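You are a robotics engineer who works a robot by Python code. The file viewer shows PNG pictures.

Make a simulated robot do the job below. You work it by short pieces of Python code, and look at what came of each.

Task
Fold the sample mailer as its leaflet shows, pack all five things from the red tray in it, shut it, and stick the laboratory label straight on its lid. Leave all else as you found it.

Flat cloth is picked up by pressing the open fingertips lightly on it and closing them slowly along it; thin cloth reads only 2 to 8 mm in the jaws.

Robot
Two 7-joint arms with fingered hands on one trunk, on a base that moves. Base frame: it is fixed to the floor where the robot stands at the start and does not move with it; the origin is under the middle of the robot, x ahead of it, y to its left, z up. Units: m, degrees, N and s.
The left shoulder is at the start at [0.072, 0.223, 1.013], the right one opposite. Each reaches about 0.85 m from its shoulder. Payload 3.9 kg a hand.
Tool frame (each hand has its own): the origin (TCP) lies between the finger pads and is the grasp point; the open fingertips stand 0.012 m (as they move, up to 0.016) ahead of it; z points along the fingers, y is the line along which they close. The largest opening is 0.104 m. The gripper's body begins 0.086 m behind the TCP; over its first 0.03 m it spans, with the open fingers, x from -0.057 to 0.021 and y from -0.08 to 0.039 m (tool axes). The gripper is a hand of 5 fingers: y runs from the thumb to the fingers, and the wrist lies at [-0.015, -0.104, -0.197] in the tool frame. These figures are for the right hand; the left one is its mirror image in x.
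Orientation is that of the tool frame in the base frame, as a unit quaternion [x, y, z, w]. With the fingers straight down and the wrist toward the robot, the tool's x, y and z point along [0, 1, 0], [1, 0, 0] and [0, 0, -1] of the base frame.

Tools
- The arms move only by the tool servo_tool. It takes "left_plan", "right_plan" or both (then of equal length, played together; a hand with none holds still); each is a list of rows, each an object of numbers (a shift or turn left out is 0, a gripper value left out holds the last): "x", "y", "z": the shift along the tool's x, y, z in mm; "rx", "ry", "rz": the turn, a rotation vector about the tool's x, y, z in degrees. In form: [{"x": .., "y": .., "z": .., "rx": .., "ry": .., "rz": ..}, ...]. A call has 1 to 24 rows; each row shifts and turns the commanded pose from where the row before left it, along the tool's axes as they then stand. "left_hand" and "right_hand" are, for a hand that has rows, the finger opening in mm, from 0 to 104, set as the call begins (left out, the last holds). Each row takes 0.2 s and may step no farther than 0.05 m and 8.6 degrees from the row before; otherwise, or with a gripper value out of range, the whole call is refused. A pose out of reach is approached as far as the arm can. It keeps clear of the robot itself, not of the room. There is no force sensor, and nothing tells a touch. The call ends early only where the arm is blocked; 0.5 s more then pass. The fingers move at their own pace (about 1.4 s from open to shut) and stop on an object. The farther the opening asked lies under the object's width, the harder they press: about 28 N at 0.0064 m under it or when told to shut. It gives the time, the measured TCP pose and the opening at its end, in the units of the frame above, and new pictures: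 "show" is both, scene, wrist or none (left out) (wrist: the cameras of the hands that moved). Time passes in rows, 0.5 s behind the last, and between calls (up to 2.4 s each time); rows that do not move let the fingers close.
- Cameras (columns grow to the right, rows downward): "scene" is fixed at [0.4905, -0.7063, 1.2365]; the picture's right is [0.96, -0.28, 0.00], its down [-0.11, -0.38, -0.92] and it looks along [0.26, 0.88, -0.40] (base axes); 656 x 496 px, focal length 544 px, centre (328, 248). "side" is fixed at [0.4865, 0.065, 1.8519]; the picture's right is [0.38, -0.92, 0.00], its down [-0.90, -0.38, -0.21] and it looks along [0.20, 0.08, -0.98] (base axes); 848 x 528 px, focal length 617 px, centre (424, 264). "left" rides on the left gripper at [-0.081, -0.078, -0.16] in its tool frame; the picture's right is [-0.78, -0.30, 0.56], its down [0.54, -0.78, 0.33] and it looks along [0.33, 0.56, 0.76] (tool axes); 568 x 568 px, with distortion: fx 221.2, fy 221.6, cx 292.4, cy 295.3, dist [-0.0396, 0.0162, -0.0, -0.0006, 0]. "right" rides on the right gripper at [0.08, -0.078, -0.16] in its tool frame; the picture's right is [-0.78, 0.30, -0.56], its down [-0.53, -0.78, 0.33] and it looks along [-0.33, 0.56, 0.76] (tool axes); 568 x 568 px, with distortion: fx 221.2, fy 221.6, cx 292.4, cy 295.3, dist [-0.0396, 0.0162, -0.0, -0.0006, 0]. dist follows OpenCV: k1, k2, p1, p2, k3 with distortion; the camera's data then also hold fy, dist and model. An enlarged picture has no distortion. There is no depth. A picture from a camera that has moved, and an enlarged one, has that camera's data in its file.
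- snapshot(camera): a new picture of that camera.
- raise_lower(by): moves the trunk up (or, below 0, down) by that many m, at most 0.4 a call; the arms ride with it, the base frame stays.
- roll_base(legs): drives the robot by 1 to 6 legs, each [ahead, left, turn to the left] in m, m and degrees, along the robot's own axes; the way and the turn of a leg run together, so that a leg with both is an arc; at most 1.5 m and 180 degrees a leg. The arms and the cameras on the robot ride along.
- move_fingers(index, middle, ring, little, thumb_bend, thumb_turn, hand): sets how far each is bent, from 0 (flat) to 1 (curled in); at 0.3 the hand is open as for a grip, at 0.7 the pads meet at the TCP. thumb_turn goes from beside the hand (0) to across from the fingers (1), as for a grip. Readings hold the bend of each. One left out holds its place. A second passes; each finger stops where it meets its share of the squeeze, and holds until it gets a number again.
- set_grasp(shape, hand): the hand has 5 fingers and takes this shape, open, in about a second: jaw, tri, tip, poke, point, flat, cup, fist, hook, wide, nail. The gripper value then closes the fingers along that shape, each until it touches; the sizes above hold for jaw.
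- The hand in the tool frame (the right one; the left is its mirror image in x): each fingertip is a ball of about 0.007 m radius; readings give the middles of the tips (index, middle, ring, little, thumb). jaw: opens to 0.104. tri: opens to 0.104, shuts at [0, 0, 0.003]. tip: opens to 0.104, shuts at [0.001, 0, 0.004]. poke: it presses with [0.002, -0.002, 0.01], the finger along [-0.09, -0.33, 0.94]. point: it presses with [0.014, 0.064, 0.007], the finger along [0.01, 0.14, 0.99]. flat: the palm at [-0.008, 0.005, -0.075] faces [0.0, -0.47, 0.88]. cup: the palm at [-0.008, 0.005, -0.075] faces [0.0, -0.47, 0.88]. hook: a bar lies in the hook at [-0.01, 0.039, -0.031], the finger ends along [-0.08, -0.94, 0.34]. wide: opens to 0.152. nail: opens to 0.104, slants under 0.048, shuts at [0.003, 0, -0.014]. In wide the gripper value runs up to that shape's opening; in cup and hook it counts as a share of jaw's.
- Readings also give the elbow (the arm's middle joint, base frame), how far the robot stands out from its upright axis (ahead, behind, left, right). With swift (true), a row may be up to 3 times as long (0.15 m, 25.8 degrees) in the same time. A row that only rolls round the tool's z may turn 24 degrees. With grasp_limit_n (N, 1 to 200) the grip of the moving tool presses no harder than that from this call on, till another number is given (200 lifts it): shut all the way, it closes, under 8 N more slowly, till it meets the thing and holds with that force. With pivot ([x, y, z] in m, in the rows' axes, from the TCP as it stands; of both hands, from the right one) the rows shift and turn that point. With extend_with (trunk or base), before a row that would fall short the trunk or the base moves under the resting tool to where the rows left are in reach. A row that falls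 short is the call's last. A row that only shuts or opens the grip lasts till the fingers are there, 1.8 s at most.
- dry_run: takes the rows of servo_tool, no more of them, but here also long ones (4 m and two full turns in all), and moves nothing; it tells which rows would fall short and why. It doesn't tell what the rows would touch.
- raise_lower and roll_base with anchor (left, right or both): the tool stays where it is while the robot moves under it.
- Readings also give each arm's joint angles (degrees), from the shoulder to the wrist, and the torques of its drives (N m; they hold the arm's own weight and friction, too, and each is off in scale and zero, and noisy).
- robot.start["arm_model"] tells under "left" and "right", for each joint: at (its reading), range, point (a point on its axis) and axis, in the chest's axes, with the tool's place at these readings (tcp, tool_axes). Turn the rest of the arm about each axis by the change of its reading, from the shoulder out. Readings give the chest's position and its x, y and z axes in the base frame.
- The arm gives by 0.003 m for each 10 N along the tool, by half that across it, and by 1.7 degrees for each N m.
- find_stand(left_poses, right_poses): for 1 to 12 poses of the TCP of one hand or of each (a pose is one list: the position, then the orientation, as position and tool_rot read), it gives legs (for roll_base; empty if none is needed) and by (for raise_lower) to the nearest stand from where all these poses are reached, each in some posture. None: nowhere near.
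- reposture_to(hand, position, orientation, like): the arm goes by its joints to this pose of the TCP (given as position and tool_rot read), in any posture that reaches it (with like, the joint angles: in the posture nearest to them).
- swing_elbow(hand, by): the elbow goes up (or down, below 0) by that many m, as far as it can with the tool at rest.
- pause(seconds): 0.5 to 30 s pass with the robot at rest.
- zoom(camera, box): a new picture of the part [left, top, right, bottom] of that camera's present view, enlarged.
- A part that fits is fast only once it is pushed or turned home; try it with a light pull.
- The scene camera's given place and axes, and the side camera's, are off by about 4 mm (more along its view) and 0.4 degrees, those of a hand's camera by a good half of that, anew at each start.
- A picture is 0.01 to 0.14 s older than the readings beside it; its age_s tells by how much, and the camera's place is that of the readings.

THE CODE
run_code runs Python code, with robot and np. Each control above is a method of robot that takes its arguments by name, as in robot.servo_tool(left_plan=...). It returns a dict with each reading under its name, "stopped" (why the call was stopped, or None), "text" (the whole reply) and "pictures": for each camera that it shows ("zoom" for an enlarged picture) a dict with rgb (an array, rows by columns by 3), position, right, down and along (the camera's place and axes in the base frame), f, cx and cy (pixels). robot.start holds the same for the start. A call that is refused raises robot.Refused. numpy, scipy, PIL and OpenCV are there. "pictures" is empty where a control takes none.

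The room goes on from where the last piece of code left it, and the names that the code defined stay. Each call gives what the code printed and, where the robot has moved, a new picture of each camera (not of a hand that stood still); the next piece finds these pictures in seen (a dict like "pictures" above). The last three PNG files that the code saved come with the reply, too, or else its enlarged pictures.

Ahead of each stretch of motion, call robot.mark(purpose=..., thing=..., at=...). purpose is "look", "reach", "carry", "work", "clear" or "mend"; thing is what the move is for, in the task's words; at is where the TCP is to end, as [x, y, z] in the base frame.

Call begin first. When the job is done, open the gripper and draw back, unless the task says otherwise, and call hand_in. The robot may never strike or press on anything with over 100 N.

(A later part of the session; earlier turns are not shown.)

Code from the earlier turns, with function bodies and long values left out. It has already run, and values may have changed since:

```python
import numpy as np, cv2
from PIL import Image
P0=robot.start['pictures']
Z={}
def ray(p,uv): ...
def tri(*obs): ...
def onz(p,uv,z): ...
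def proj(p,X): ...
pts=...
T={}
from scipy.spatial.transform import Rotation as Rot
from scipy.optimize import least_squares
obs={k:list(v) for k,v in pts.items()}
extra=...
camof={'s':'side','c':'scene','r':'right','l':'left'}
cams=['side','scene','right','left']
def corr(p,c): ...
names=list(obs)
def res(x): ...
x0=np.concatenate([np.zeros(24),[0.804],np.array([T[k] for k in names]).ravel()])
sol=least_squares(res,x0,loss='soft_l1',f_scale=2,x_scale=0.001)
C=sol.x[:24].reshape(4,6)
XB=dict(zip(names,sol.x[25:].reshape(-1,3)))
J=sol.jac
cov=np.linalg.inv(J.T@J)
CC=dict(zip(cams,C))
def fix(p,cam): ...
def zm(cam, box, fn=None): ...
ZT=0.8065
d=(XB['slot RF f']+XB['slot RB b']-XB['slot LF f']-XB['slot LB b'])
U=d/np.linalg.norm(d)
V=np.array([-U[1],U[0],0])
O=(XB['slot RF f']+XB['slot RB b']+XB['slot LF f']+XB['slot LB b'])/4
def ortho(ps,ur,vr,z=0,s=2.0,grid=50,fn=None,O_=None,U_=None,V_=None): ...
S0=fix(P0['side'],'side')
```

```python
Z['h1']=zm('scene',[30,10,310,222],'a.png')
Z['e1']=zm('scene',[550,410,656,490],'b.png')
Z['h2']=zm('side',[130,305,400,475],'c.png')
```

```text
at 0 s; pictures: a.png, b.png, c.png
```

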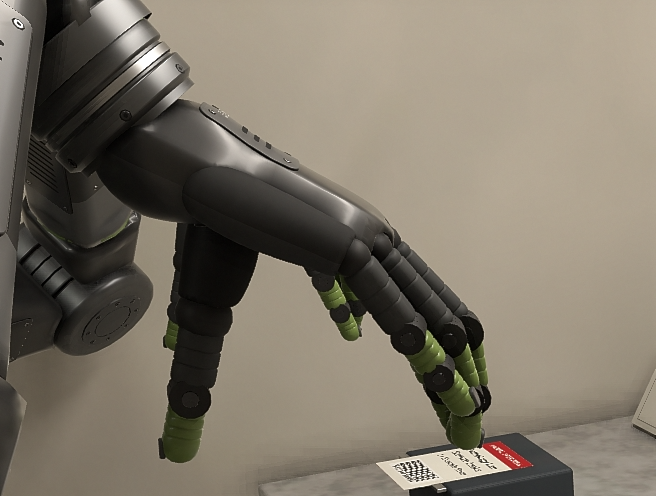

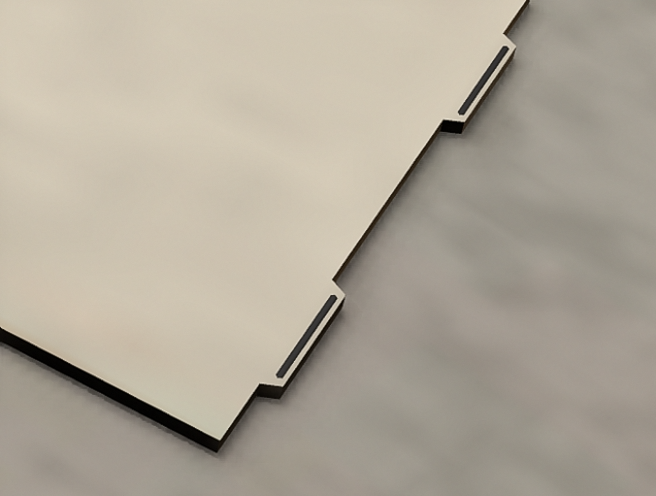

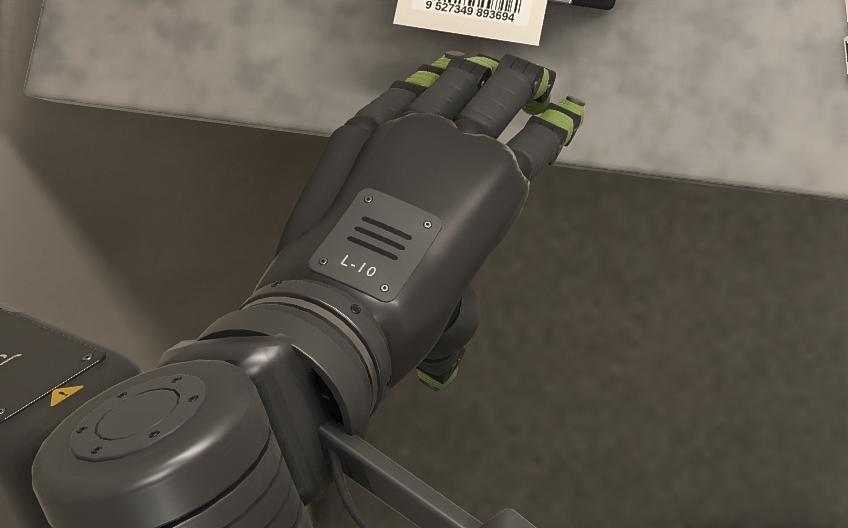

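```python
st=robot.start
def pose_of(r,h): return np.array(r[h+'_position'],float),Rot.from_quat(r[h+'_tool_rot']).as_matrix()
pR,RR=pose_of(st,'right');pL,RL=pose_of(st,'left')
ortho([fix(P0['scene'],'scene'),Z['h1']],(-180,110),(-30,260),s=3,grid=20,fn='a.png',O_=pR+RR[:,0]*(-0.0),U_=RR[:,1],V_=-RR[:,2])
ortho([fix(P0['scene'],'scene'),Z['h1']],(-180,110),(-30,260),s=3,grid=20,fn='b.png',O_=pR+RR[:,0]*(-0.04),U_=RR[:,1],V_=-RR[:,2])
ortho([S0,Z['h2']],(-160,160),(-260,110),s=2.6,grid=20,fn='c.png',O_=pL+np.array([0,0,0.1]),U_=-RL[:,0],V_=RL[:,1]);
AM=st['arm_model']
def fk(h,q,chest=None,full=False):
    m=AM[h];R=np.eye(3);t=np.zeros(3);P=[];A=[]
    for i in range(7):
        a=np.array(m['axis'][i]);a=a/np.linalg.norm(a);p=np.array(m['point'][i])
        P.append(R@p+t);A.append(R@a)
        Ri=Rot.from_rotvec(a*np.radians(q[i]-m['at'][i])).as_matrix()
        t=R@(p-Ri@p)+t;R=R@Ri
    p=R@np.array(m['tcp'])+t;Rt=R@np.array(m['tool_axes']).T
    if chest is not None:
        cp,cR=chest;p=cR@p+cp;Rt=cR@Rt;P=[cR@x+cp for x in P];A=[cR@a for a in A]
    return (p,Rt,np.array(P),np.array(A)) if full else (p,Rt)
def chest_of(r): return np.array(r['chest position'],float),np.array(r['chest axes'],float).T
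for h in('left','right'):
    p,R,P,A=fk(h,st[h+'_joint angles'],chest_of(st),True);print(p,np.round(R,3));print(np.round((P-p)@R,3),np.round(A@R,3))
```

```text
[0.43933826 0.23881087 1.02473232] [[-0.003  1.    -0.001]
 [ 1.     0.003 -0.   ]
 [-0.    -0.001 -1.   ]]
[[-0.084 -0.367  0.013]
 [-0.014 -0.367  0.013]
 [ 0.064 -0.307  0.014]
 [ 0.238 -0.158  0.001]
 [ 0.173 -0.13  -0.068]
 [ 0.015 -0.104 -0.197]
 [ 0.015 -0.071 -0.153]] [[-1.    -0.003  0.   ]
 [-0.     0.012 -1.   ]
 [-0.796 -0.605 -0.007]
 [-0.453  0.588  0.67 ]
 [ 0.768 -0.123  0.628]
 [-0.527 -0.679  0.511]
 [ 0.    -0.602 -0.799]]
[ 0.47556118 -0.14650483  1.06721027] [[ 0.001  1.     0.001]
 [ 1.    -0.001  0.   ]
 [ 0.     0.001 -1.   ]]
[[-0.007 -0.403  0.055]
 [-0.077 -0.403  0.055]
 [-0.134 -0.325  0.037]
 [-0.256 -0.138 -0.017]
 [-0.183 -0.115 -0.08 ]
 [-0.015 -0.104 -0.197]
 [-0.015 -0.071 -0.153]] [[-1.     0.001 -0.   ]
 [ 0.     0.22   0.975]
 [-0.588  0.789 -0.178]
 [-0.469 -0.512 -0.72 ]
 [ 0.819  0.053 -0.571]
 [ 0.426 -0.723  0.545]
 [ 0.     0.602  0.799]]
at 0 s; pictures: a.png, b.png, c.png
```

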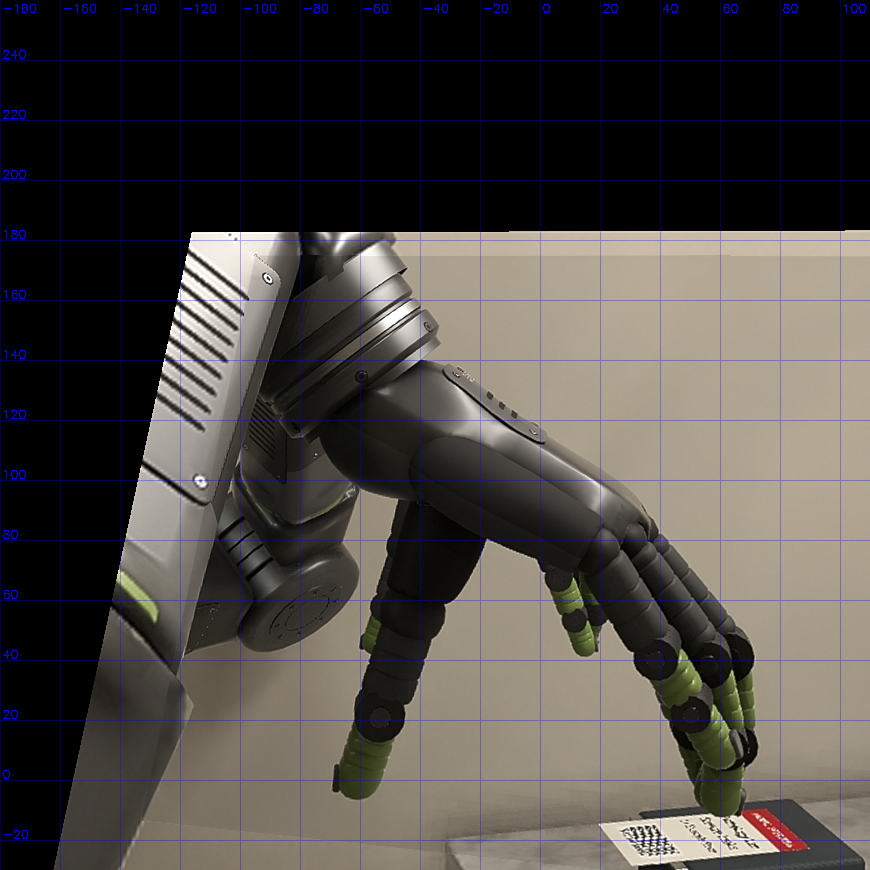

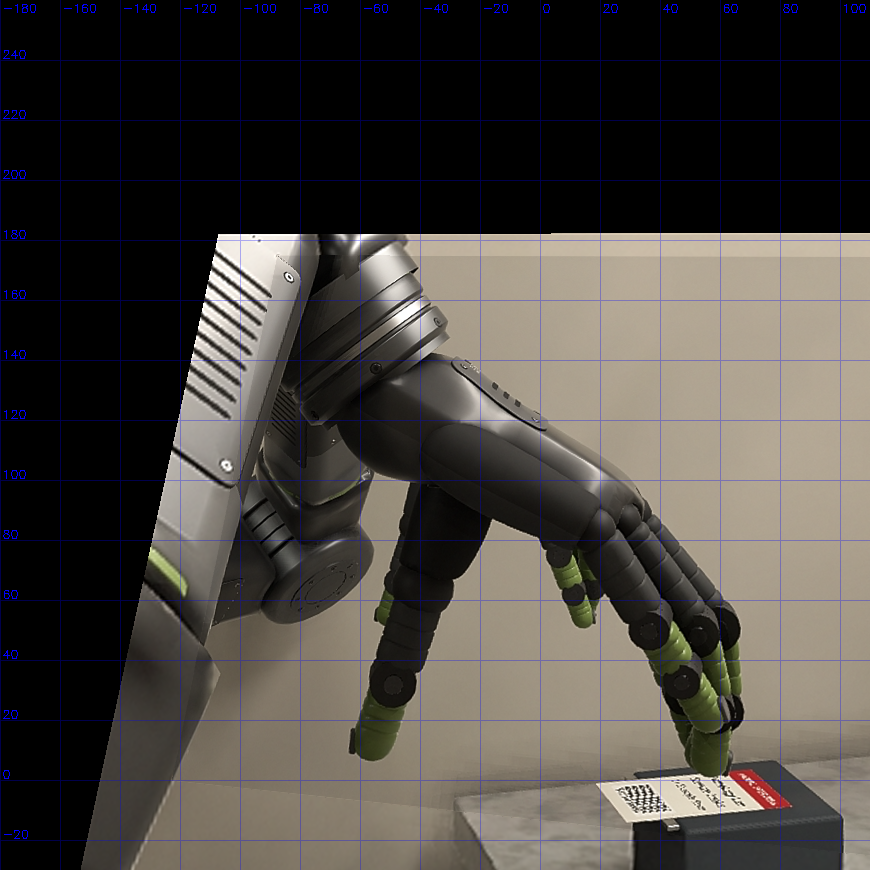

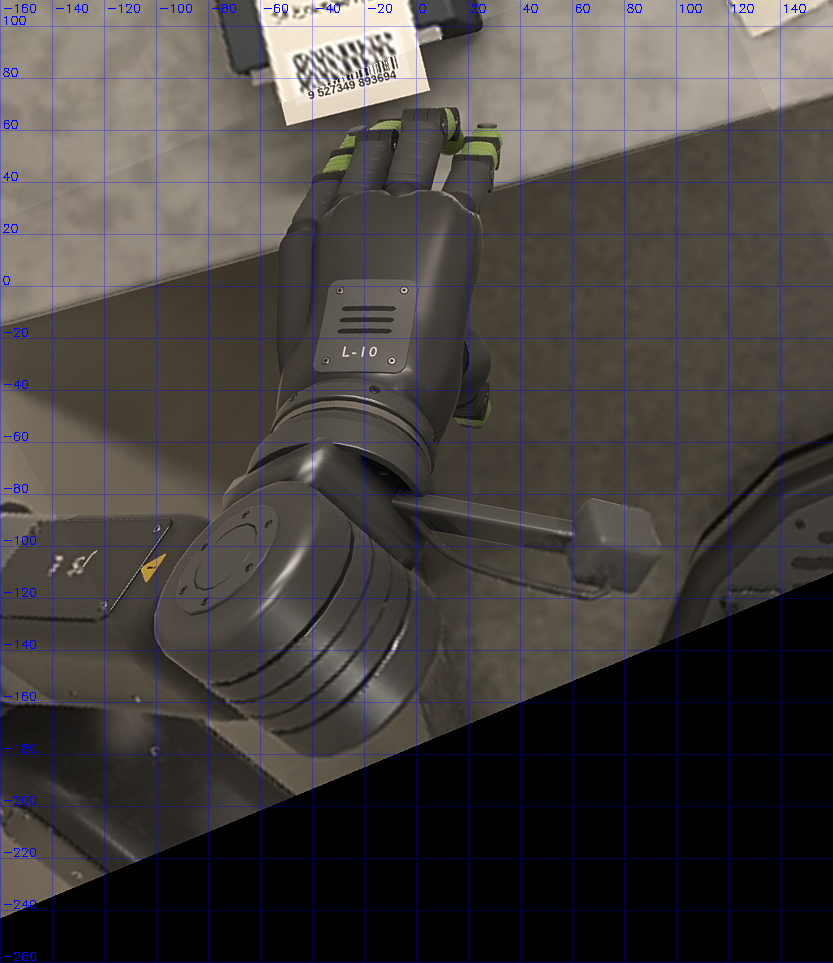

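```python
Z['h3']=zm('scene',[60,140,166,220],None)
Z['h4']=zm('scene',[175,130,281,210],None)
a=ortho([Z['h3']],(-80,-35),(-15,35),s=14,grid=5,O_=pR,U_=RR[:,1],V_=-RR[:,2])
b=ortho([Z['h4']],(35,80),(-15,35),s=14,grid=5,O_=pR+RR[:,0]*(-0.011),U_=RR[:,1],V_=-RR[:,2])
Image.fromarray(np.hstack([a,b])).save('a.png')
zm('right',[235,370,305,440],'b.png')
zm('right',[280,245,350,315],'c.png');
```

```text
at 0 s; pictures: a.png, b.png, c.png
```

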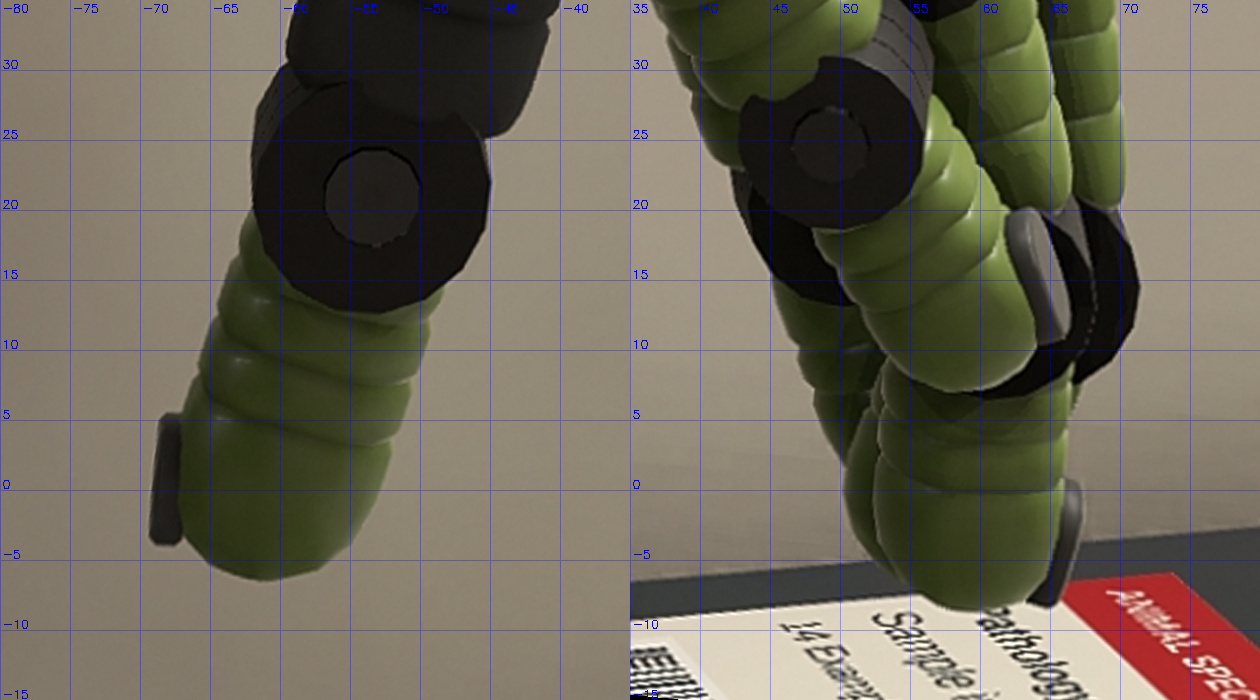

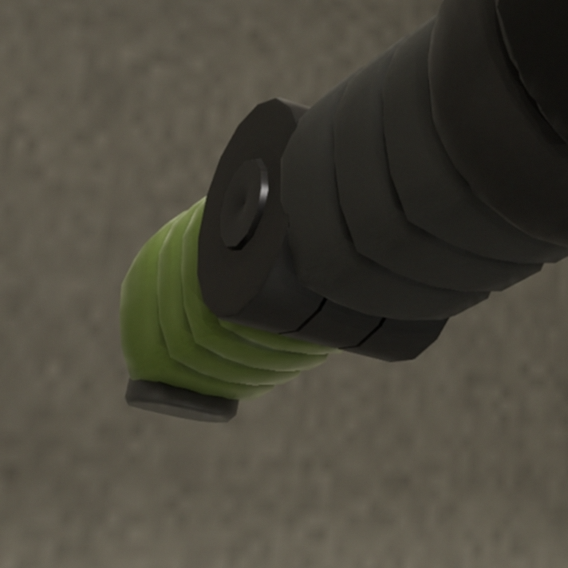

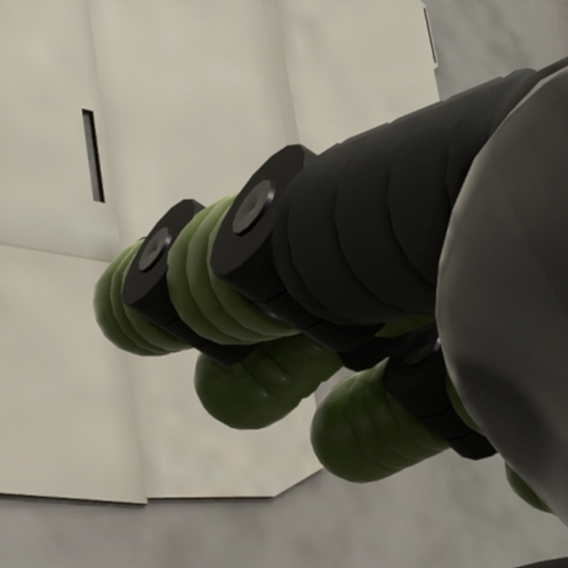

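```python
Z['t1']=zm('side',[120,300,330,431],'a.png')
Z['t2']=zm('side',[638,330,848,461],'b.png')
Z['t3']=zm('scene',[125,170,300,302],'c.png')
```

```text
at 0 s; pictures: a.png, b.png, c.png
```

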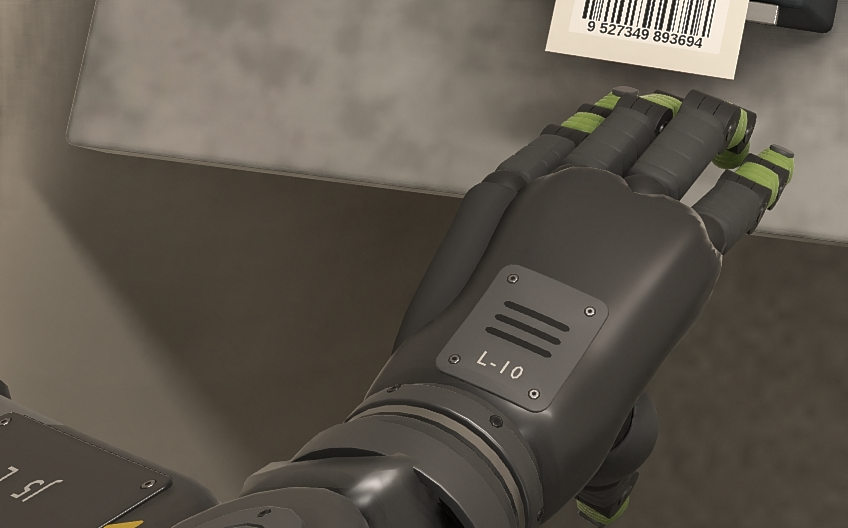

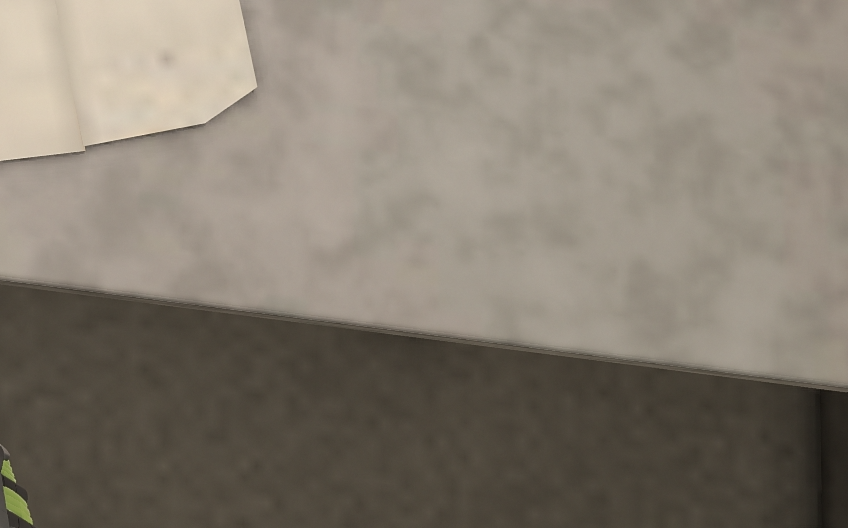

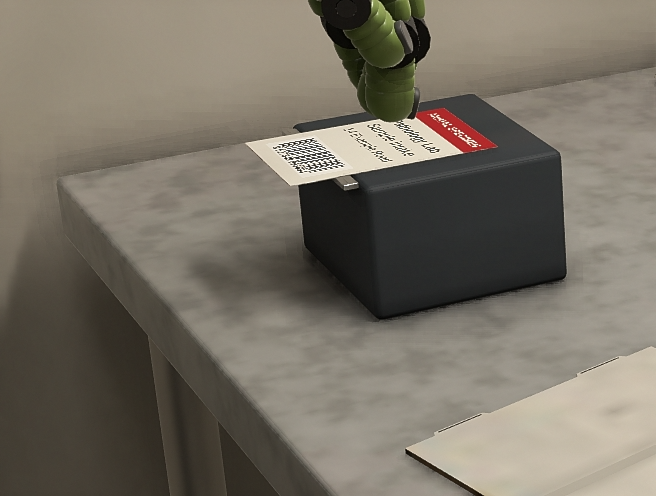

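```python
ZTAB=0.8035
e=[onz(Z['t1'],(100,150),ZTAB-0.002),onz(Z['t1'],(440,193),ZTAB-0.002),onz(Z['t1'],(840,243),ZTAB-0.002),onz(Z['t2'],(0,281),ZTAB-0.002),onz(Z['t2'],(424,335),ZTAB-0.002),onz(Z['t2'],(840,388),ZTAB-0.002)]
e=np.array(e);c=e.mean(0);_,_,vt=np.linalg.svd(e-c);TA=vt[0]*np.sign(-vt[0][1]);TA[2]=0;TA/=np.linalg.norm(TA);TB=np.array([-TA[1],TA[0],0])
print('heading',np.degrees(np.arctan2(TB[1],TB[0])),(e-c)@TB)
TO=c+((O-c)@TA)*TA;TO[2]=ZTAB
TM=np.stack([TA,TB,[0,0,1]],1)
def t2w(p): return TO+TM@(np.array(p,float)/1000)
def w2t(X): return (np.array(X,float)-TO)@TM*1000
print(TO,w2t(O),w2t([0,0,0]))
Z['lab']=zm('side',[220,210,380,330],None)
for n,a,b in[('FL',(227,452),(246,142)),('FR',(433,483),(291,185)),('BR',(491,180),(497,147))]:
    X,er=tri((Z['lab'],a),(Z['t3'],b));print(n,np.round(w2t(X),1),np.round(er,4))
def top(ps,ur,vr,z=0,s=2.0,grid=50,fn=None): return ortho(ps,ur,vr,z,s,grid,fn,TO,TA,TB)
top([S0],(-800,650),(-300,700),s=0.85,grid=100,fn='a.png')
top([P0['right']],(200,900),(-50,650),z=15,s=1.3,grid=100,fn='b.png');
```

```text
heading 15.471570019232455 [-1.43147099e-04 -6.78134519e-05  2.61253404e-04  4.57358328e-05
 -1.47907809e-05 -8.12379050e-05]
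[ 0.5887782  -0.14181693  0.8035    ] [-1.71790371e-14  1.84874264e+02  3.00000000e+00] [-293.74049091 -529.61149181 -803.5       ]
FL [-507.8   56.6   76.5] [0.0001 0.0001]
FR [-432.3   54.6   76.2] [0.0001 0.0001]
BR [-429.9  167.8   75.8] [0.0005 0.0005]
at 0 s; pictures: a.png, b.png
```

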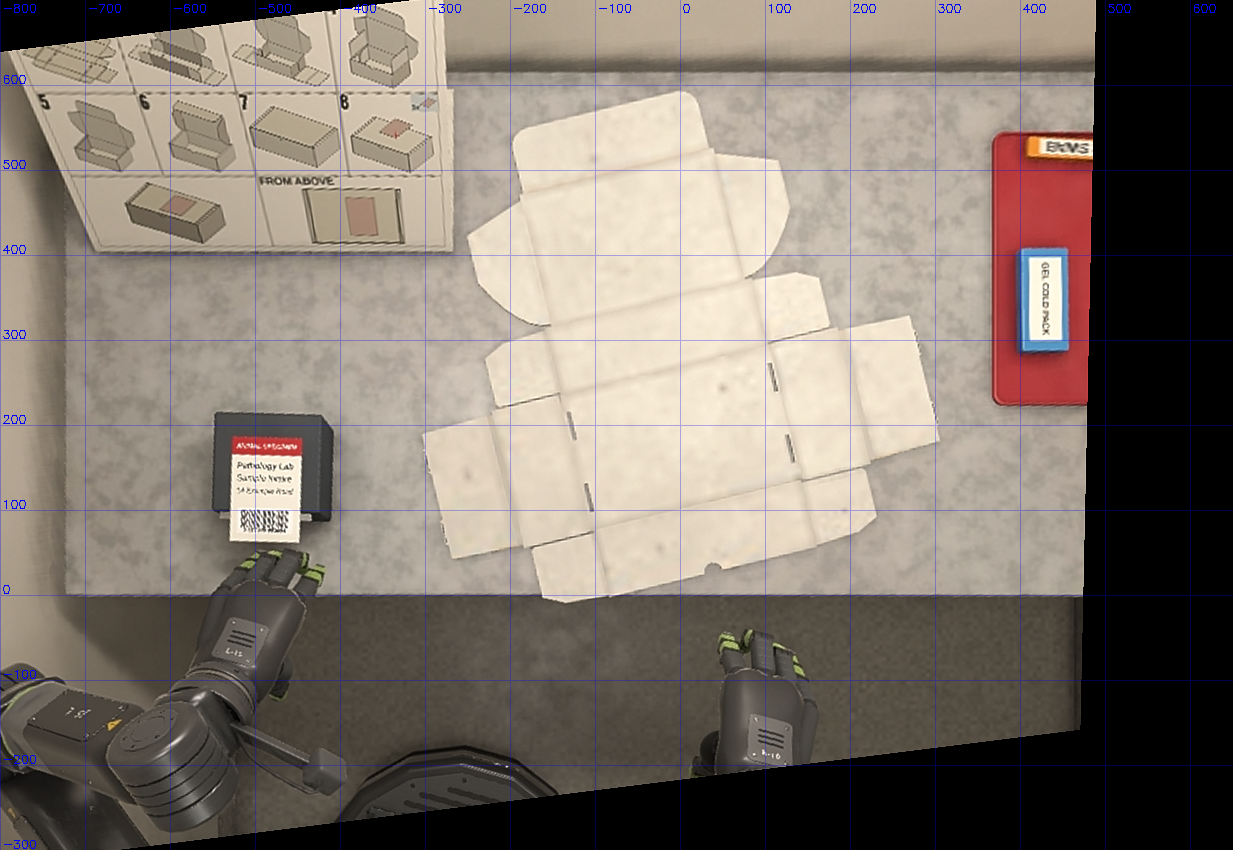

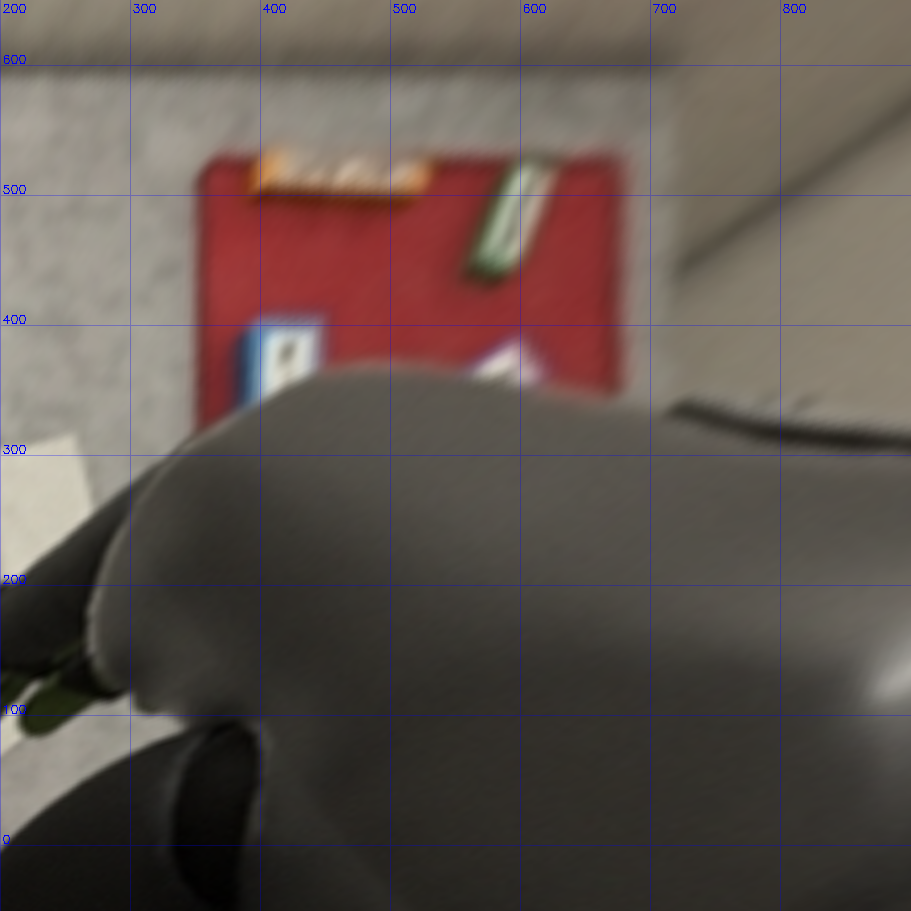

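```python
R0=np.array([[-1,0,0],[0,1,0],[0,0,-1]],float).T
def ori(yaw=0,pitch=0,roll=0):
    return Rot.from_euler('ZYX',[yaw,roll,pitch],degrees=True).as_matrix()@R0
def mir(h,v):
    v=np.array(v,float)
    if h=='left': v=v*np.array([-1,1,1])
    return v
def at(pt,R,off=(0,0,0)):
    "TCP pose (table frame, mm) which puts tool point off at pt"
    return np.array(pt,float)-R@np.array(off,float),R
def toW(pose): return t2w(pose[0]),TM@pose[1]
def toT(pose): return w2t(pose[0]),TM.T@pose[1]
def ik(h,poseW,chest,q0,it=60):
    rg=np.array(AM[h]['range']);q=np.array(q0,float)
    for i in range(it):
        p,R,P,A=fk(h,q,chest,True)
        e=np.concatenate([poseW[0]-p,0.3*Rot.from_matrix(poseW[1]@R.T).as_rotvec()])
        if np.linalg.norm(e)<2e-4: break
        J=np.vstack([np.cross(A,p-P).T,0.3*A.T])
        dq=J.T@np.linalg.solve(J@J.T+1e-4*np.eye(6),e)
        lock=((q<=rg[:,0]+1e-6)&(dq<0))|((q>=rg[:,1]-1e-6)&(dq>0))
        if lock.any():
            J[:,lock]=0;dq=J.T@np.linalg.solve(J@J.T+1e-4*np.eye(6),e)
        dq=np.degrees(dq);m=np.abs(dq).max()
        if m>15: dq*=15/m
        q=np.clip(q+dq,rg[:,0],rg[:,1])
    return q,np.linalg.norm(e),P
rng=np.random.default_rng(0)
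def best(h,poseT,chest,n=10):
    rg=np.array(AM[h]['range']);out=[]
    for k in range(n):
        q0=np.array([rng.uniform(0,120),rng.uniform(10,70),rng.uniform(-70,40),rng.uniform(50,120),rng.uniform(40,120),rng.uniform(-100,-30),rng.uniform(20,120)])
        if h=='right': q0[4:]*=-1
        q,e,P=ik(h,toW(poseT),chest,q0)
        if e<1e-3 and np.sign(q[5])==np.sign(AM[h]['at'][5]): out.append((np.minimum(q-rg[:,0],rg[:,1]-q).min(),q,w2t(P[3])))
    return max(out,key=lambda o:o[0]) if out else None
def chest_at(a,b,dz,yaw=0,bow=12.75):
    Rz=TM@Rot.from_euler('z',yaw,degrees=True).as_matrix()
    fw=Rz[:,1];lf=-Rz[:,0]
    p=t2w([a,b,0]);p[2]=1.02+dz;p=p+fw*0.038
    return p,np.stack([fw,lf,[0,0,1]],1)@Rot.from_euler('y',bow,degrees=True).as_matrix()
FT=(-10,106,-19)
keys=[('left','hold0',at((-40,150,10),ori(0))),('left','hold1',at((-45,7,10),ori(-13))),('left','tilt',at((-45,7,10),ori(-13,15))),
('right','lid0',at((120,275,20),ori(60,15),FT)),('right','lid1',at((120,55,165),ori(60,15),FT)),
('right','front0',at((70,-110,-12),ori(50,10),FT)),('right','front1',at((70,-25,65),ori(50,0),FT)),
('right','side0',at((200,-30,-12),ori(40,10),FT)),('right','side1',at((110,0,70),ori(80,10),FT)),
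('right','pinchside',at((124,35,40),ori(90,0))),('right','earB',at((190,125,45),ori(90,0)))]
for b in(-420,-480,-540):
  for dz in(0,0.1,0.2):
    ch=chest_at(0,b,dz)
    print(b,dz,[(n,None if (o:=best(h,p,ch,6)) is None else int(o[0])) for h,n,p in keys])
```

```text
-420 0 [('hold0', 39), ('hold1', 11), ('tilt', 2), ('lid0', 18), ('lid1', 15), ('front0', None), ('front1', None), ('side0', None), ('side1', 0), ('pinchside', 22), ('earB', 14)]
-420 0.1 [('hold0', 33), ('hold1', 14), ('tilt', 8), ('lid0', 46), ('lid1', 12), ('front0', None), ('front1', None), ('side0', 5), ('side1', 23), ('pinchside', 12), ('earB', 34)]
-420 0.2 [('hold0', 38), ('hold1', 24), ('tilt', 21), ('lid0', 47), ('lid1', 19), ('front0', 12), ('front1', 3), ('side0', 16), ('side1', 2), ('pinchside', 40), ('earB', 6)]
-480 0 [('hold0', 29), ('hold1', 22), ('tilt', 13), ('lid0', 28), ('lid1', 1), ('front0', None), ('front1', 3), ('side0', 3), ('side1', 32), ('pinchside', 27), ('earB', 27)]
-480 0.1 [('hold0', 43), ('hold1', 25), ('tilt', 18), ('lid0', 43), ('lid1', None), ('front0', 0), ('front1', 4), ('side0', 12), ('side1', 35), ('pinchside', 35), ('earB', 47)]
-480 0.2 [('hold0', 39), ('hold1', 34), ('tilt', 30), ('lid0', 5), ('lid1', 26), ('front0', 0), ('front1', 13), ('side0', 12), ('side1', 44), ('pinchside', 37), ('earB', 42)]
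-540 0 [('hold0', 38), ('hold1', 33), ('tilt', 24), ('lid0', None), ('lid1', 14), ('front0', None), ('front1', 9), ('side0', 0), ('side1', 38), ('pinchside', 22), ('earB', 16)]
-540 0.1 [('hold0', 36), ('hold1', 30), ('tilt', 29), ('lid0', None), ('lid1', 17), ('front0', 8), ('front1', 5), ('side0', 14), ('side1', 49), ('pinchside', 35), ('earB', 30)]
-540 0.2 [('hold0', 32), ('hold1', 46), ('tilt', 40), ('lid0', None), ('lid1', 34), ('front0', 6), ('front1', 16), ('side0', 33), ('side1', 24), ('pinchside', 33), ('earB', None)]
at 0 s; pictures: none, as the robot has not moved
```

```python
r=robot.dry_run(right_plan=[{'z':150,'y':50}])
print(r['text'])
def plist(poseT):
    p,R=toW(poseT);return [float(x) for x in p]+[float(x) for x in Rot.from_matrix(R).as_quat()]
r=robot.find_stand(left_poses=[plist(p) for h,n,p in keys if h=='left'],right_poses=[plist(p) for h,n,p in keys if h=='right'])
print(r['text'])
def ik2(h,poseW,chest,q0,it=120):
    rg=np.array(AM[h]['range']);q=np.array(q0,float);mid=rg.mean(1);half=(rg[:,1]-rg[:,0])/2
    for i in range(it):
        p,R,P,A=fk(h,q,chest,True)
        e=np.concatenate([poseW[0]-p,0.3*Rot.from_matrix(poseW[1]@R.T).as_rotvec()])
        J=np.vstack([np.cross(A,p-P).T,0.3*A.T])
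        Ji=J.T@np.linalg.inv(J@J.T+1e-5*np.eye(6))
        g=-np.exp(-(rg[:,1]-q)/15)+np.exp(-(q-rg[:,0])/15)
        dq=np.degrees(Ji@e)+(np.eye(7)-Ji@J)@g*(25 if i<it-8 else 0)
        m=np.abs(dq).max()
        if m>10: dq*=10/m
        q=np.clip(q+dq,rg[:,0],rg[:,1])
    return q,np.linalg.norm(e),P
QN={'left':np.array([50,35,-25,95,70,-70,70.]),'right':np.array([50,35,-25,95,-70,70,-70.])}
def best(h,poseT,chest,q0=None):
    rg=np.array(AM[h]['range'])
    q,e,P=ik2(h,toW(poseT),chest,QN[h] if q0 is None else q0,60)
    return (int(np.minimum(q-rg[:,0],rg[:,1]-q).min()) if e<2e-3 else -99),np.round(q),np.round(w2t(P[3]))
for b in(-440,-490):
  for dz in(0.1,0.2):
    ch=chest_at(0,b,dz);print(b,dz)
    for h,n,p in keys: print('  ',n,*best(h,p,ch))
```

```text
every row is in reach
right fingertips at the last pose, as now bent (base frame): [[0.584, -0.14, 0.915], [0.585, -0.157, 0.914], [0.585, -0.174, 0.918], [0.583, -0.189, 0.937], [0.467, -0.146, 0.916]]
legs: [[0.225, 0.0, 0.0], [0.0, 0.0, 15.0]]
by: 0.0
-440 0.1
   hold0 36 [ 85.  23. -85.  95.  38. -78.  75.] [-335.  -71.  217.]
   hold1 18 [ 84.  33. -91. 126.  34. -84.  82.] [-386.  -96.  215.]
   tilt 12 [ 51.  32. -69. 132.   2. -88.  64.] [-382. -180.   89.]
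   lid0 -99 [  66.   29.  -38.   53.  -89.   63. -172.] [ 372. -122.  146.]
   lid1 -99 [  36.   62.  -15.  125.  -90.   63. -172.] [ 511. -284.  172.]
   front0 -99 [ -13.   65.  -28.  144. -162.   40. -162.] [ 516. -413.  166.]
   front1 -99 [  75.   70.  -79.  144. -126.   57. -148.] [ 524. -247.  251.]
   side0 7 [ -47.   80.   15.  136. -146.   20. -158.] [ 547. -402.  264.]
   side1 -99 [  32.   49.  -14.  114.  -89.   81. -172.] [ 467. -276.  108.]
   pinchside -99 [  67.   41.  -52.  101.  -90.   78. -172.] [ 426. -149.  167.]
   earB -99 [  74.   33.  -47.   70.  -89.   88. -172.] [ 391. -112.  185.]
-440 0.2
   hold0 42 [ 67.  20. -76.  86.  22. -72.  69.] [-316. -107.  228.]
   hold1 27 [ 52.  31. -74. 116.  13. -80.  65.] [-374. -174.  188.]
   tilt 24 [ 32.  30. -63. 120. -12. -71.  59.] [-370. -257.  136.]
   lid0 -99 [  74.   14.  -30.    6.  -86.   62. -172.] [299. -81. 262.]
   lid1 -99 [  34.   67.  -34.  120.  -91.   44. -172.] [ 521. -301.  286.]
   front0 -99 [ -12.   55.  -35.  130. -164.   29. -172.] [ 484. -434.  222.]
   front1 6 [  59.   66.  -84.  138. -147.   48. -147.] [ 515. -254.  305.]
   side0 8 [ -11.   70.  -28.  120. -155.   14. -161.] [ 528. -398.  291.]
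   side1 -99 [  28.   49.  -25.  104.  -90.   68. -172.] [ 467. -289.  202.]
   pinchside -99 [  62.   40.  -62.   93.  -92.   66. -172.] [ 422. -160.  246.]
   earB -99 [  69.   30.  -51.   59.  -90.   79. -172.] [ 372. -116.  255.]
-490 0.1
   hold0 41 [ 84.  19. -81.  82.  39. -74.  66.] [-312. -115.  211.]
   hold1 27 [ 81.  32. -85. 116.  36. -79.  73.] [-381. -147.  205.]
   tilt 20 [ 58.  32. -69. 123.   8. -81.  64.] [-382. -207.  112.]
   lid0 -99 [  86.   13.  -35.    3.  -88.   66. -172.] [ 292. -107.  220.]
   lid1 -99 [  49.   58.  -25.  115.  -90.   65. -172.] [ 496. -293.  171.]
   front0 1 [  14.   68.  -46.  143. -156.   40. -156.] [ 521. -398.  172.]
   front1 6 [  89.   66.  -90.  137. -120.   52. -152.] [ 515. -268.  271.]
   side0 14 [  22.   85.  -49.  130. -144.   19. -152.] [ 549. -396.  270.]
   side1 -99 [  42.   46.  -21.  103.  -89.   81. -172.] [ 453. -283.  115.]
   pinchside -99 [  71.   35.  -52.   87.  -90.   80. -172.] [ 397. -171.  173.]
   earB -99 [  83.   23.  -51.   45.  -89.   88. -172.] [ 340. -122.  218.]
-490 0.2
   hold0 38 [ 70.  15. -75.  73.  26. -66.  63.] [-291. -142.  240.]
   hold1 36 [ 57.  29. -74. 107.  19. -74.  62.] [-365. -203.  202.]
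   tilt 31 [ 40.  29. -63. 112.  -6. -67.  60.] [-365. -271.  151.]
   lid0 -99 [  75.   12.  -33.   12.  -88.   60. -171.] [ 267. -111.  293.]
   lid1 -99 [  42.   59.  -36.  110.  -91.   50. -172.] [ 498. -314.  260.]
   front0 1 [   7.   58.  -49.  126. -162.   29. -164.] [ 494. -420.  223.]
   front1 14 [  77.   62.  -98.  129. -139.   41. -147.] [ 504. -262.  333.]
   side0 12 [  16.   72.  -51.  115. -152.   14. -157.] [ 530. -396.  292.]
   side1 -99 [  38.   44.  -29.   93.  -89.   71. -172.] [ 445. -295.  198.]
   pinchside -99 [  66.   33.  -59.   78.  -91.   71. -172.] [ 386. -181.  244.]
   earB -99 [  80.   15.  -51.   23.  -90.   81. -172.] [ 295. -115.  297.]
at 0 s; pictures: scene, side
```

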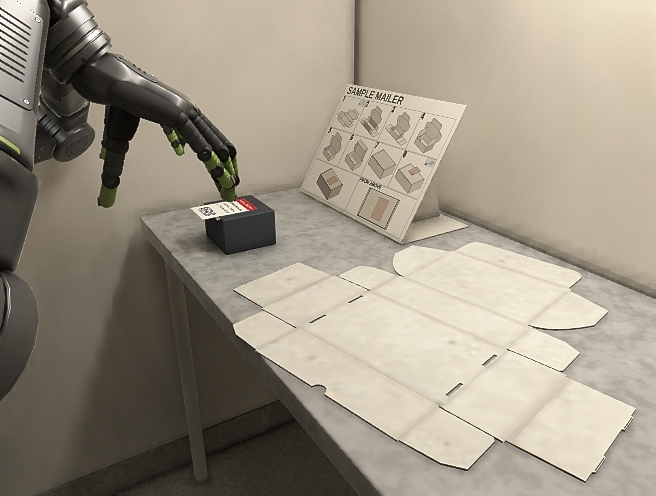

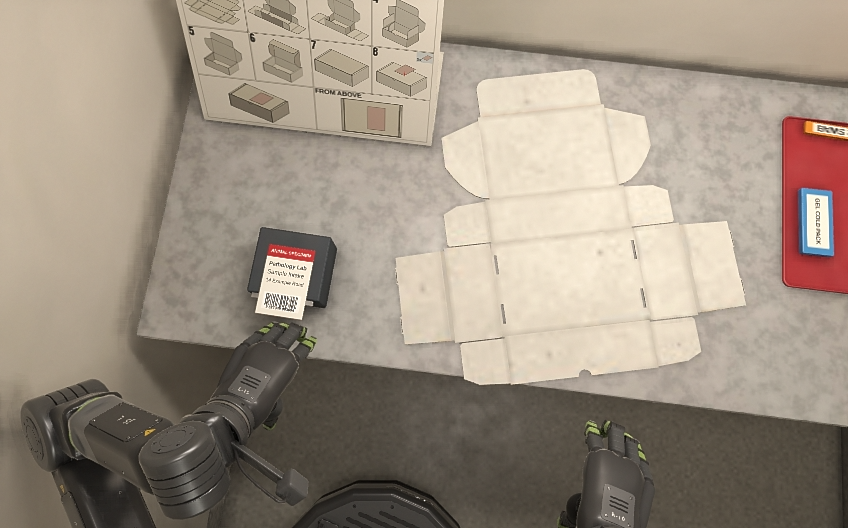

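```python
def ikfree(h,poseW,chest,q0,it=30):
    q=np.array(q0,float)
    for i in range(it):
        p,R,P,A=fk(h,q,chest,True)
        e=np.concatenate([poseW[0]-p,0.3*Rot.from_matrix(poseW[1]@R.T).as_rotvec()])
        J=np.vstack([np.cross(A,p-P).T,0.3*A.T])
        if np.linalg.norm(e)<3e-4: break
        dq=np.degrees(J.T@np.linalg.solve(J@J.T+1e-5*np.eye(6),e));m=np.abs(dq).max()
        q=q+dq*min(1,20/m)
    return q,np.linalg.norm(e),P,J
def wrap(q): return (q+180)%360-180
def sweep(h,poseT,chest,q0=None,step=12,n=14):
    W=toW(poseT);q,e,P,J=ikfree(h,W,chest,QN[h] if q0 is None else q0,80)
    if e>1e-3: return []
    out=[(q,P)]
    for sg in(1,-1):
        qq=q.copy();JJ=J;prev=None
        for k in range(n):
            nv=np.linalg.svd(JJ)[2][-1]
            nv=nv*np.sign(nv[2])*sg if prev is None else nv*np.sign(nv@prev)
            prev=nv
            qq,e,P,JJ=ikfree(h,W,chest,qq+nv*step*1.5)
            out.append((qq,P)) if sg>0 else out.insert(0,(qq,P))
    return out
def margin(h,q):
    rg=np.array(AM[h]['range']);q=wrap(q);return np.minimum(q-rg[:,0],rg[:,1]-q).min()
ch=chest_at(0,-470,0.15)
for h,p in[('left',at((-200,35,40),ori(0))),('right',at((200,35,40),ori(0))),('left',at((-124,35,40),ori(-90))),('right',at((124,35,40),ori(90))),('right',keys[3][2]),('right',keys[5][2])]:
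    print(h,np.round(p[0]))
    for q,P in sweep(h,p,ch)[::2]:
        if -23<q[1]<147 and -66<q[0]<170: print('   ',np.round(wrap(q)),int(margin(h,q)),np.round(w2t(P[3])))
```

```text
left [-200.   35.   40.]
    [ 139.   -5.  178.  121.   -3.  -31. -173.] -31 [-196. -120.  535.]
    [ 138.    9. -173.  121.   13.  -33.  160.] -25 [-270. -120.  531.]
    [ 135.   24. -162.  121.   27.  -38.  133.] -14 [-348. -129.  503.]
    [ 126.   39. -146.  121.   35.  -48.  110.] 1 [-420. -148.  447.]
    [ 110.   50. -124.  121.   37.  -58.   93.] 23 [-464. -173.  376.]
    [ 90.  55. -99. 121.  36. -67.  80.] 23 [-480. -197.  310.]
    [ 69.  54. -74. 121.  33. -74.  69.] 23 [-477. -221.  248.]
    [ 49.  48. -49. 121.  29. -82.  55.] 23 [-454. -246.  180.]
    [ 35.  34. -28. 121.  21. -90.  38.] 23 [-397. -274.  108.]
    [ 27.  15. -12. 121.   9. -95.  18.] 19 [-304. -296.   56.]
    [ 26.  -5.   2. 121.  -4. -96.  -5.] 17 [-193. -303.   45.]
right [200.  35.  40.]
    [139. -10. 175. 121. 171.  32.  17.] -28 [ 171. -122.  532.]
    [ 139.    4. -176.  121. -172.   32.  -11.] -28 [ 244. -119.  535.]
    [ 136.   18. -166.  121. -157.   36.  -38.] -18 [ 321. -124.  516.]
    [ 130.   34. -152.  121. -147.   45.  -62.] -4 [ 397. -140.  469.]
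    [ 116.   47. -132.  121. -143.   55.  -82.] 15 [ 452. -164.  400.]
    [  97.   54. -108.  121. -144.   64.  -96.] 20 [ 477. -189.  332.]
    [  76.   55.  -82.  121. -146.   72. -107.] 18 [ 481. -212.  269.]
    [  56.   51.  -58.  121. -149.   79. -120.] 14 [ 466. -237.  203.]
    [  39.   39.  -35.  121. -156.   87. -135.] 7 [ 422. -264.  132.]
    [  29.   22.  -17.  121. -167.   94. -155.] -2 [ 339. -289.   70.]
    [  26.    2.   -3.  121. -180.   97. -177.] -15 [ 232. -302.   44.]
    [ 27. -19.  11. 121. 167.  94. 161.] -3 [ 121. -298.   62.]
left [-124.   35.   40.]
    [ 131.   11. -170.   93. -139.  -36. -131.] -22 [-281. -102.  494.]
    [ 128.   21. -158.   93. -164.  -30. -112.] -10 [-333. -108.  473.]
    [ 123.   29. -147.   93.  170.  -30.  -92.] -5 [-373. -117.  445.]
    [ 116.   37. -133.   93.  145.  -34.  -74.] 14 [-406. -127.  407.]
    [ 104.   43. -113.   93.  124.  -42.  -60.] 33 [-431. -142.  355.]
    [ 87.  45. -90.  93. 108. -54. -53.] 50 [-441. -159.  294.]
    [ 70.  42. -65.  93.  94. -67. -50.] 47 [-430. -176.  230.]
    [ 56.  34. -41.  93.  81. -83. -50.] 32 [-394. -193.  164.]
    [  46.   20.  -20.   93.   65. -100.  -55.] 15 [-327. -207.  111.]
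    [  43.    3.   -3.   93.   46. -114.  -66.] 0 [-242. -213.   87.]
    [  44.  -12.   13.   93.   25. -124.  -81.] -8 [-161. -209.   95.]
right [124.  35.  40.]
    [ 131.   13. -168.   93.   37.   34.   52.] -20 [ 291. -103.  491.]
    [ 127.   22. -156.   93.   11.   30.   71.] -9 [ 341. -109.  469.]
    [ 122.   30. -145.   93.  -14.   30.   91.] 2 [ 379. -118.  440.]
    [ 114.   38. -130.   93.  -39.   35.  109.] 17 [ 412. -129.  399.]
    [ 101.   43. -110.   93.  -59.   44.  122.] 37 [ 435. -144.  345.]
    [ 85.  45. -86.  93. -75.  56. 128.] 43 [ 441. -161.  283.]
    [ 68.  41. -61.  93. -88.  70. 131.] 41 [ 427. -179.  219.]
    [  54.   32.  -38.   93. -102.   86.  129.] 29 [ 385. -196.  154.]
    [  45.   17.  -17.   93. -118.  102.  123.] 12 [ 314. -208.  104.]
    [  43.    1.    0.   93. -137.  116.  112.] -1 [ 228. -212.   86.]
    [  45.  -14.   16.   93. -159.  125.   96.] -9 [ 150. -208.   99.]
right [199. 218. -26.]
    [101.   8. 169.  41.  81.  57.  59.] -22 [272. -72. 328.]
    [ 101.   16. -168.   41.   56.   49.   63.] -20 [310. -80. 327.]
    [  98.   23. -146.   41.   30.   44.   71.] 0 [340. -92. 314.]
    [  92.   28. -125.   41.    4.   41.   81.] 21 [ 361. -104.  294.]
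    [  86.   30. -104.   41.  -22.   43.   92.] 39 [ 372. -117.  268.]
    [ 78.  31. -81.  41. -47.  47. 100.] 39 [ 374. -129.  238.]
    [ 70.  28. -57.  41. -70.  53. 106.] 39 [ 363. -140.  207.]
    [ 64.  22. -32.  41. -93.  62. 107.] 39 [ 338. -146.  178.]
    [  61.   14.   -7.   41. -116.   71.  105.] 37 [ 302. -145.  160.]
    [  61.    5.   17.   41. -138.   79.   99.] 25 [ 261. -138.  158.]
    [  66.   -2.   42.   41. -161.   83.   91.] 2 [ 224. -124.  174.]
    [ 73.  -7.  66.  41. 176.  85.  81.] -11 [ 200. -107.  203.]
    [ 81.  -9.  91.  41. 153.  82.  72.] 10 [193. -91. 239.]
    [ 90.  -7. 116.  41. 131.  76.  65.] 16 [202. -78. 276.]
    [ 96.  -1. 141.  41. 109.  68.  60.] 5 [228. -71. 308.]
right [ 141. -183.  -49.]
    [ 106.   30. -172.  137.  137.   61.  -53.] -25 [ 384. -109.  357.]
    [ 100.   49. -158.  137.  143.   47.  -73.] -11 [ 466. -177.  328.]
    [  86.   62. -139.  137.  152.   39.  -93.] 7 [ 506. -241.  296.]
    [  67.   68. -117.  137.  162.   35. -109.] 1 [ 521. -288.  271.]
    [  46.   70.  -94.  137.  172.   33. -124.] -8 [ 525. -324.  250.]
    [  25.   69.  -70.  137. -178.   32. -138.] -13 [ 523. -359.  229.]
    [   6.   65.  -49.  137. -167.   34. -155.] -2 [ 513. -399.  205.]
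    [  -9.   56.  -30.  137. -154.   38. -176.] -3 [ 488. -449.  172.]
    [ -18.   40.  -14.  137. -143.   47.  162.] 7 [ 431. -507.  130.]
    [ -21.   20.   -2.  137. -137.   62.  141.] 7 [ 332. -550.   90.]
    [ -20.   -3.    9.  137. -138.   79.  122.] 7 [ 209. -553.   71.]
at 0 s; pictures: none, as the robot has not moved
```

```python
QN['right']=QN['left'].copy()
keys=[('left','hold0',at((-45,145,10),ori(13))),('left','hold1',at((-55,10,10),ori(0))),('left','tilt',at((-55,10,10),ori(0,15))),
('right','lid0',at((115,275,15),ori(70,15),FT)),('right','lid1',at((105,55,165),ori(100,10),FT)),
('right','front0',at((70,-110,-12),ori(65,20),FT)),('right','front1',at((70,-25,65),ori(60,0),FT)),
('right','side0',at((190,-20,-12),ori(45,15),FT)),('right','side1',at((135,20,70),ori(85,5),FT)),
('right','pinchside',at((124,35,40),ori(90,0))),('right','earB',at((185,128,45),ori(100,-20),FT))]
for b,dz in[(-440,0.06),(-440,0.13),(-420,0.18)]:
    ch=chest_at(0,b,dz);print(b,dz)
    for h,n,p in keys: print('  ',n,*best(h,p,ch))
```

```text
-440 0.06
   hold0 32 [100.  21. -97.  96.  49. -83.  94.] [-322.  -53.  250.]
   hold1 16 [ 104.   29. -104.  127.   46.  -86.  104.] [-365.  -70.  271.]
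   tilt 10 [  83.   30.  -93.  133.   17. -102.   97.] [-368.  -89.  169.]
   lid0 44 [ 72.  30. -43.  49.  99. -71. -70.] [ 374. -108.  131.]
   lid1 29 [ 89.  53. -63.  88. 124. -86. -64.] [ 475. -158.  226.]
   front0 3 [ -9.  77. -24. 140.  65. -17. -24.] [ 541. -379.  185.]
   front1 1 [ 56.  67. -45. 142.  76. -67.   8.] [ 519. -257.  176.]
   side0 8 [-27.  53.  17. 135.  73. -43. -28.] [ 490. -471.  108.]
   side1 34 [ 58.  65. -42. 110. 108. -74. -51.] [ 515. -249.  174.]
   pinchside 39 [ 79.  47. -64. 105.  99. -72. -39.] [ 452. -146.  182.]
   earB 28 [105.  45. -90.  73. 107. -86. -73.] [ 442. -120.  276.]
-440 0.13
   hold0 31 [ 84.  20. -90.  93.  35. -83.  90.] [-318.  -67.  240.]
   hold1 21 [ 82.  31. -96. 123.  30. -89.  95.] [-372.  -92.  235.]
   tilt 16 [ 35.  23. -58. 127. -14. -93.  59.] [-333. -237.   57.]
   lid0 35 [ 68.  24. -40.  37.  97. -69. -81.] [ 346. -105.  180.]
   lid1 32 [ 78.  52. -60.  88. 119. -82. -69.] [ 473. -167.  259.]
   front0 14 [ -4.  68. -36. 129.  73. -15. -42.] [ 523. -387.  207.]
   front1 5 [ 40.  64. -44. 139.  63. -61.   3.] [ 513. -281.  207.]
   side0 18 [-18.  77. -16. 126.  51. -10.  -2.] [ 542. -389.  261.]
   side1 37 [ 47.  62. -39. 106. 102. -70. -57.] [ 507. -259.  210.]
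   pinchside 41 [ 68.  45. -62. 102.  92. -69. -44.] [ 445. -160.  209.]
   earB 32 [ 93.  45. -84.  72. 100. -83. -74.] [ 439. -121.  300.]
-420 0.18
   hold0 30 [ 73.  20. -84.  93.  25. -84.  88.] [-317.  -71.  235.]
   hold1 22 [ 60.  30. -83. 121.  14. -92.  84.] [-371. -128.  192.]
   tilt 20 [ 25.  22. -57. 124. -22. -85.  60.] [-332. -268.   89.]
   lid0 34 [ 63.  23. -38.  37.  97. -67. -86.] [ 343. -100.  206.]
   lid1 35 [ 68.  53. -55.  91. 114. -79. -71.] [ 477. -167.  280.]
   front0 22 [ -3.  65. -43. 122.  85. -10. -60.] [ 514. -373.  238.]
   front1 6 [ 28.  63. -43. 138.  54. -56.   0.] [ 510. -289.  238.]
   side0 24 [-15.  71. -25. 119.  53.  -6. -12.] [ 531. -381.  280.]
   side1 37 [ 37.  61. -36. 107.  98. -66. -61.] [ 504. -261.  239.]
   pinchside 40 [ 59.  45. -59. 103.  87. -66. -46.] [ 444. -163.  228.]
   earB 35 [ 84.  46. -78.  76.  94. -80. -73.] [ 447. -116.  315.]
at 0 s; pictures: none, as the robot has not moved
```

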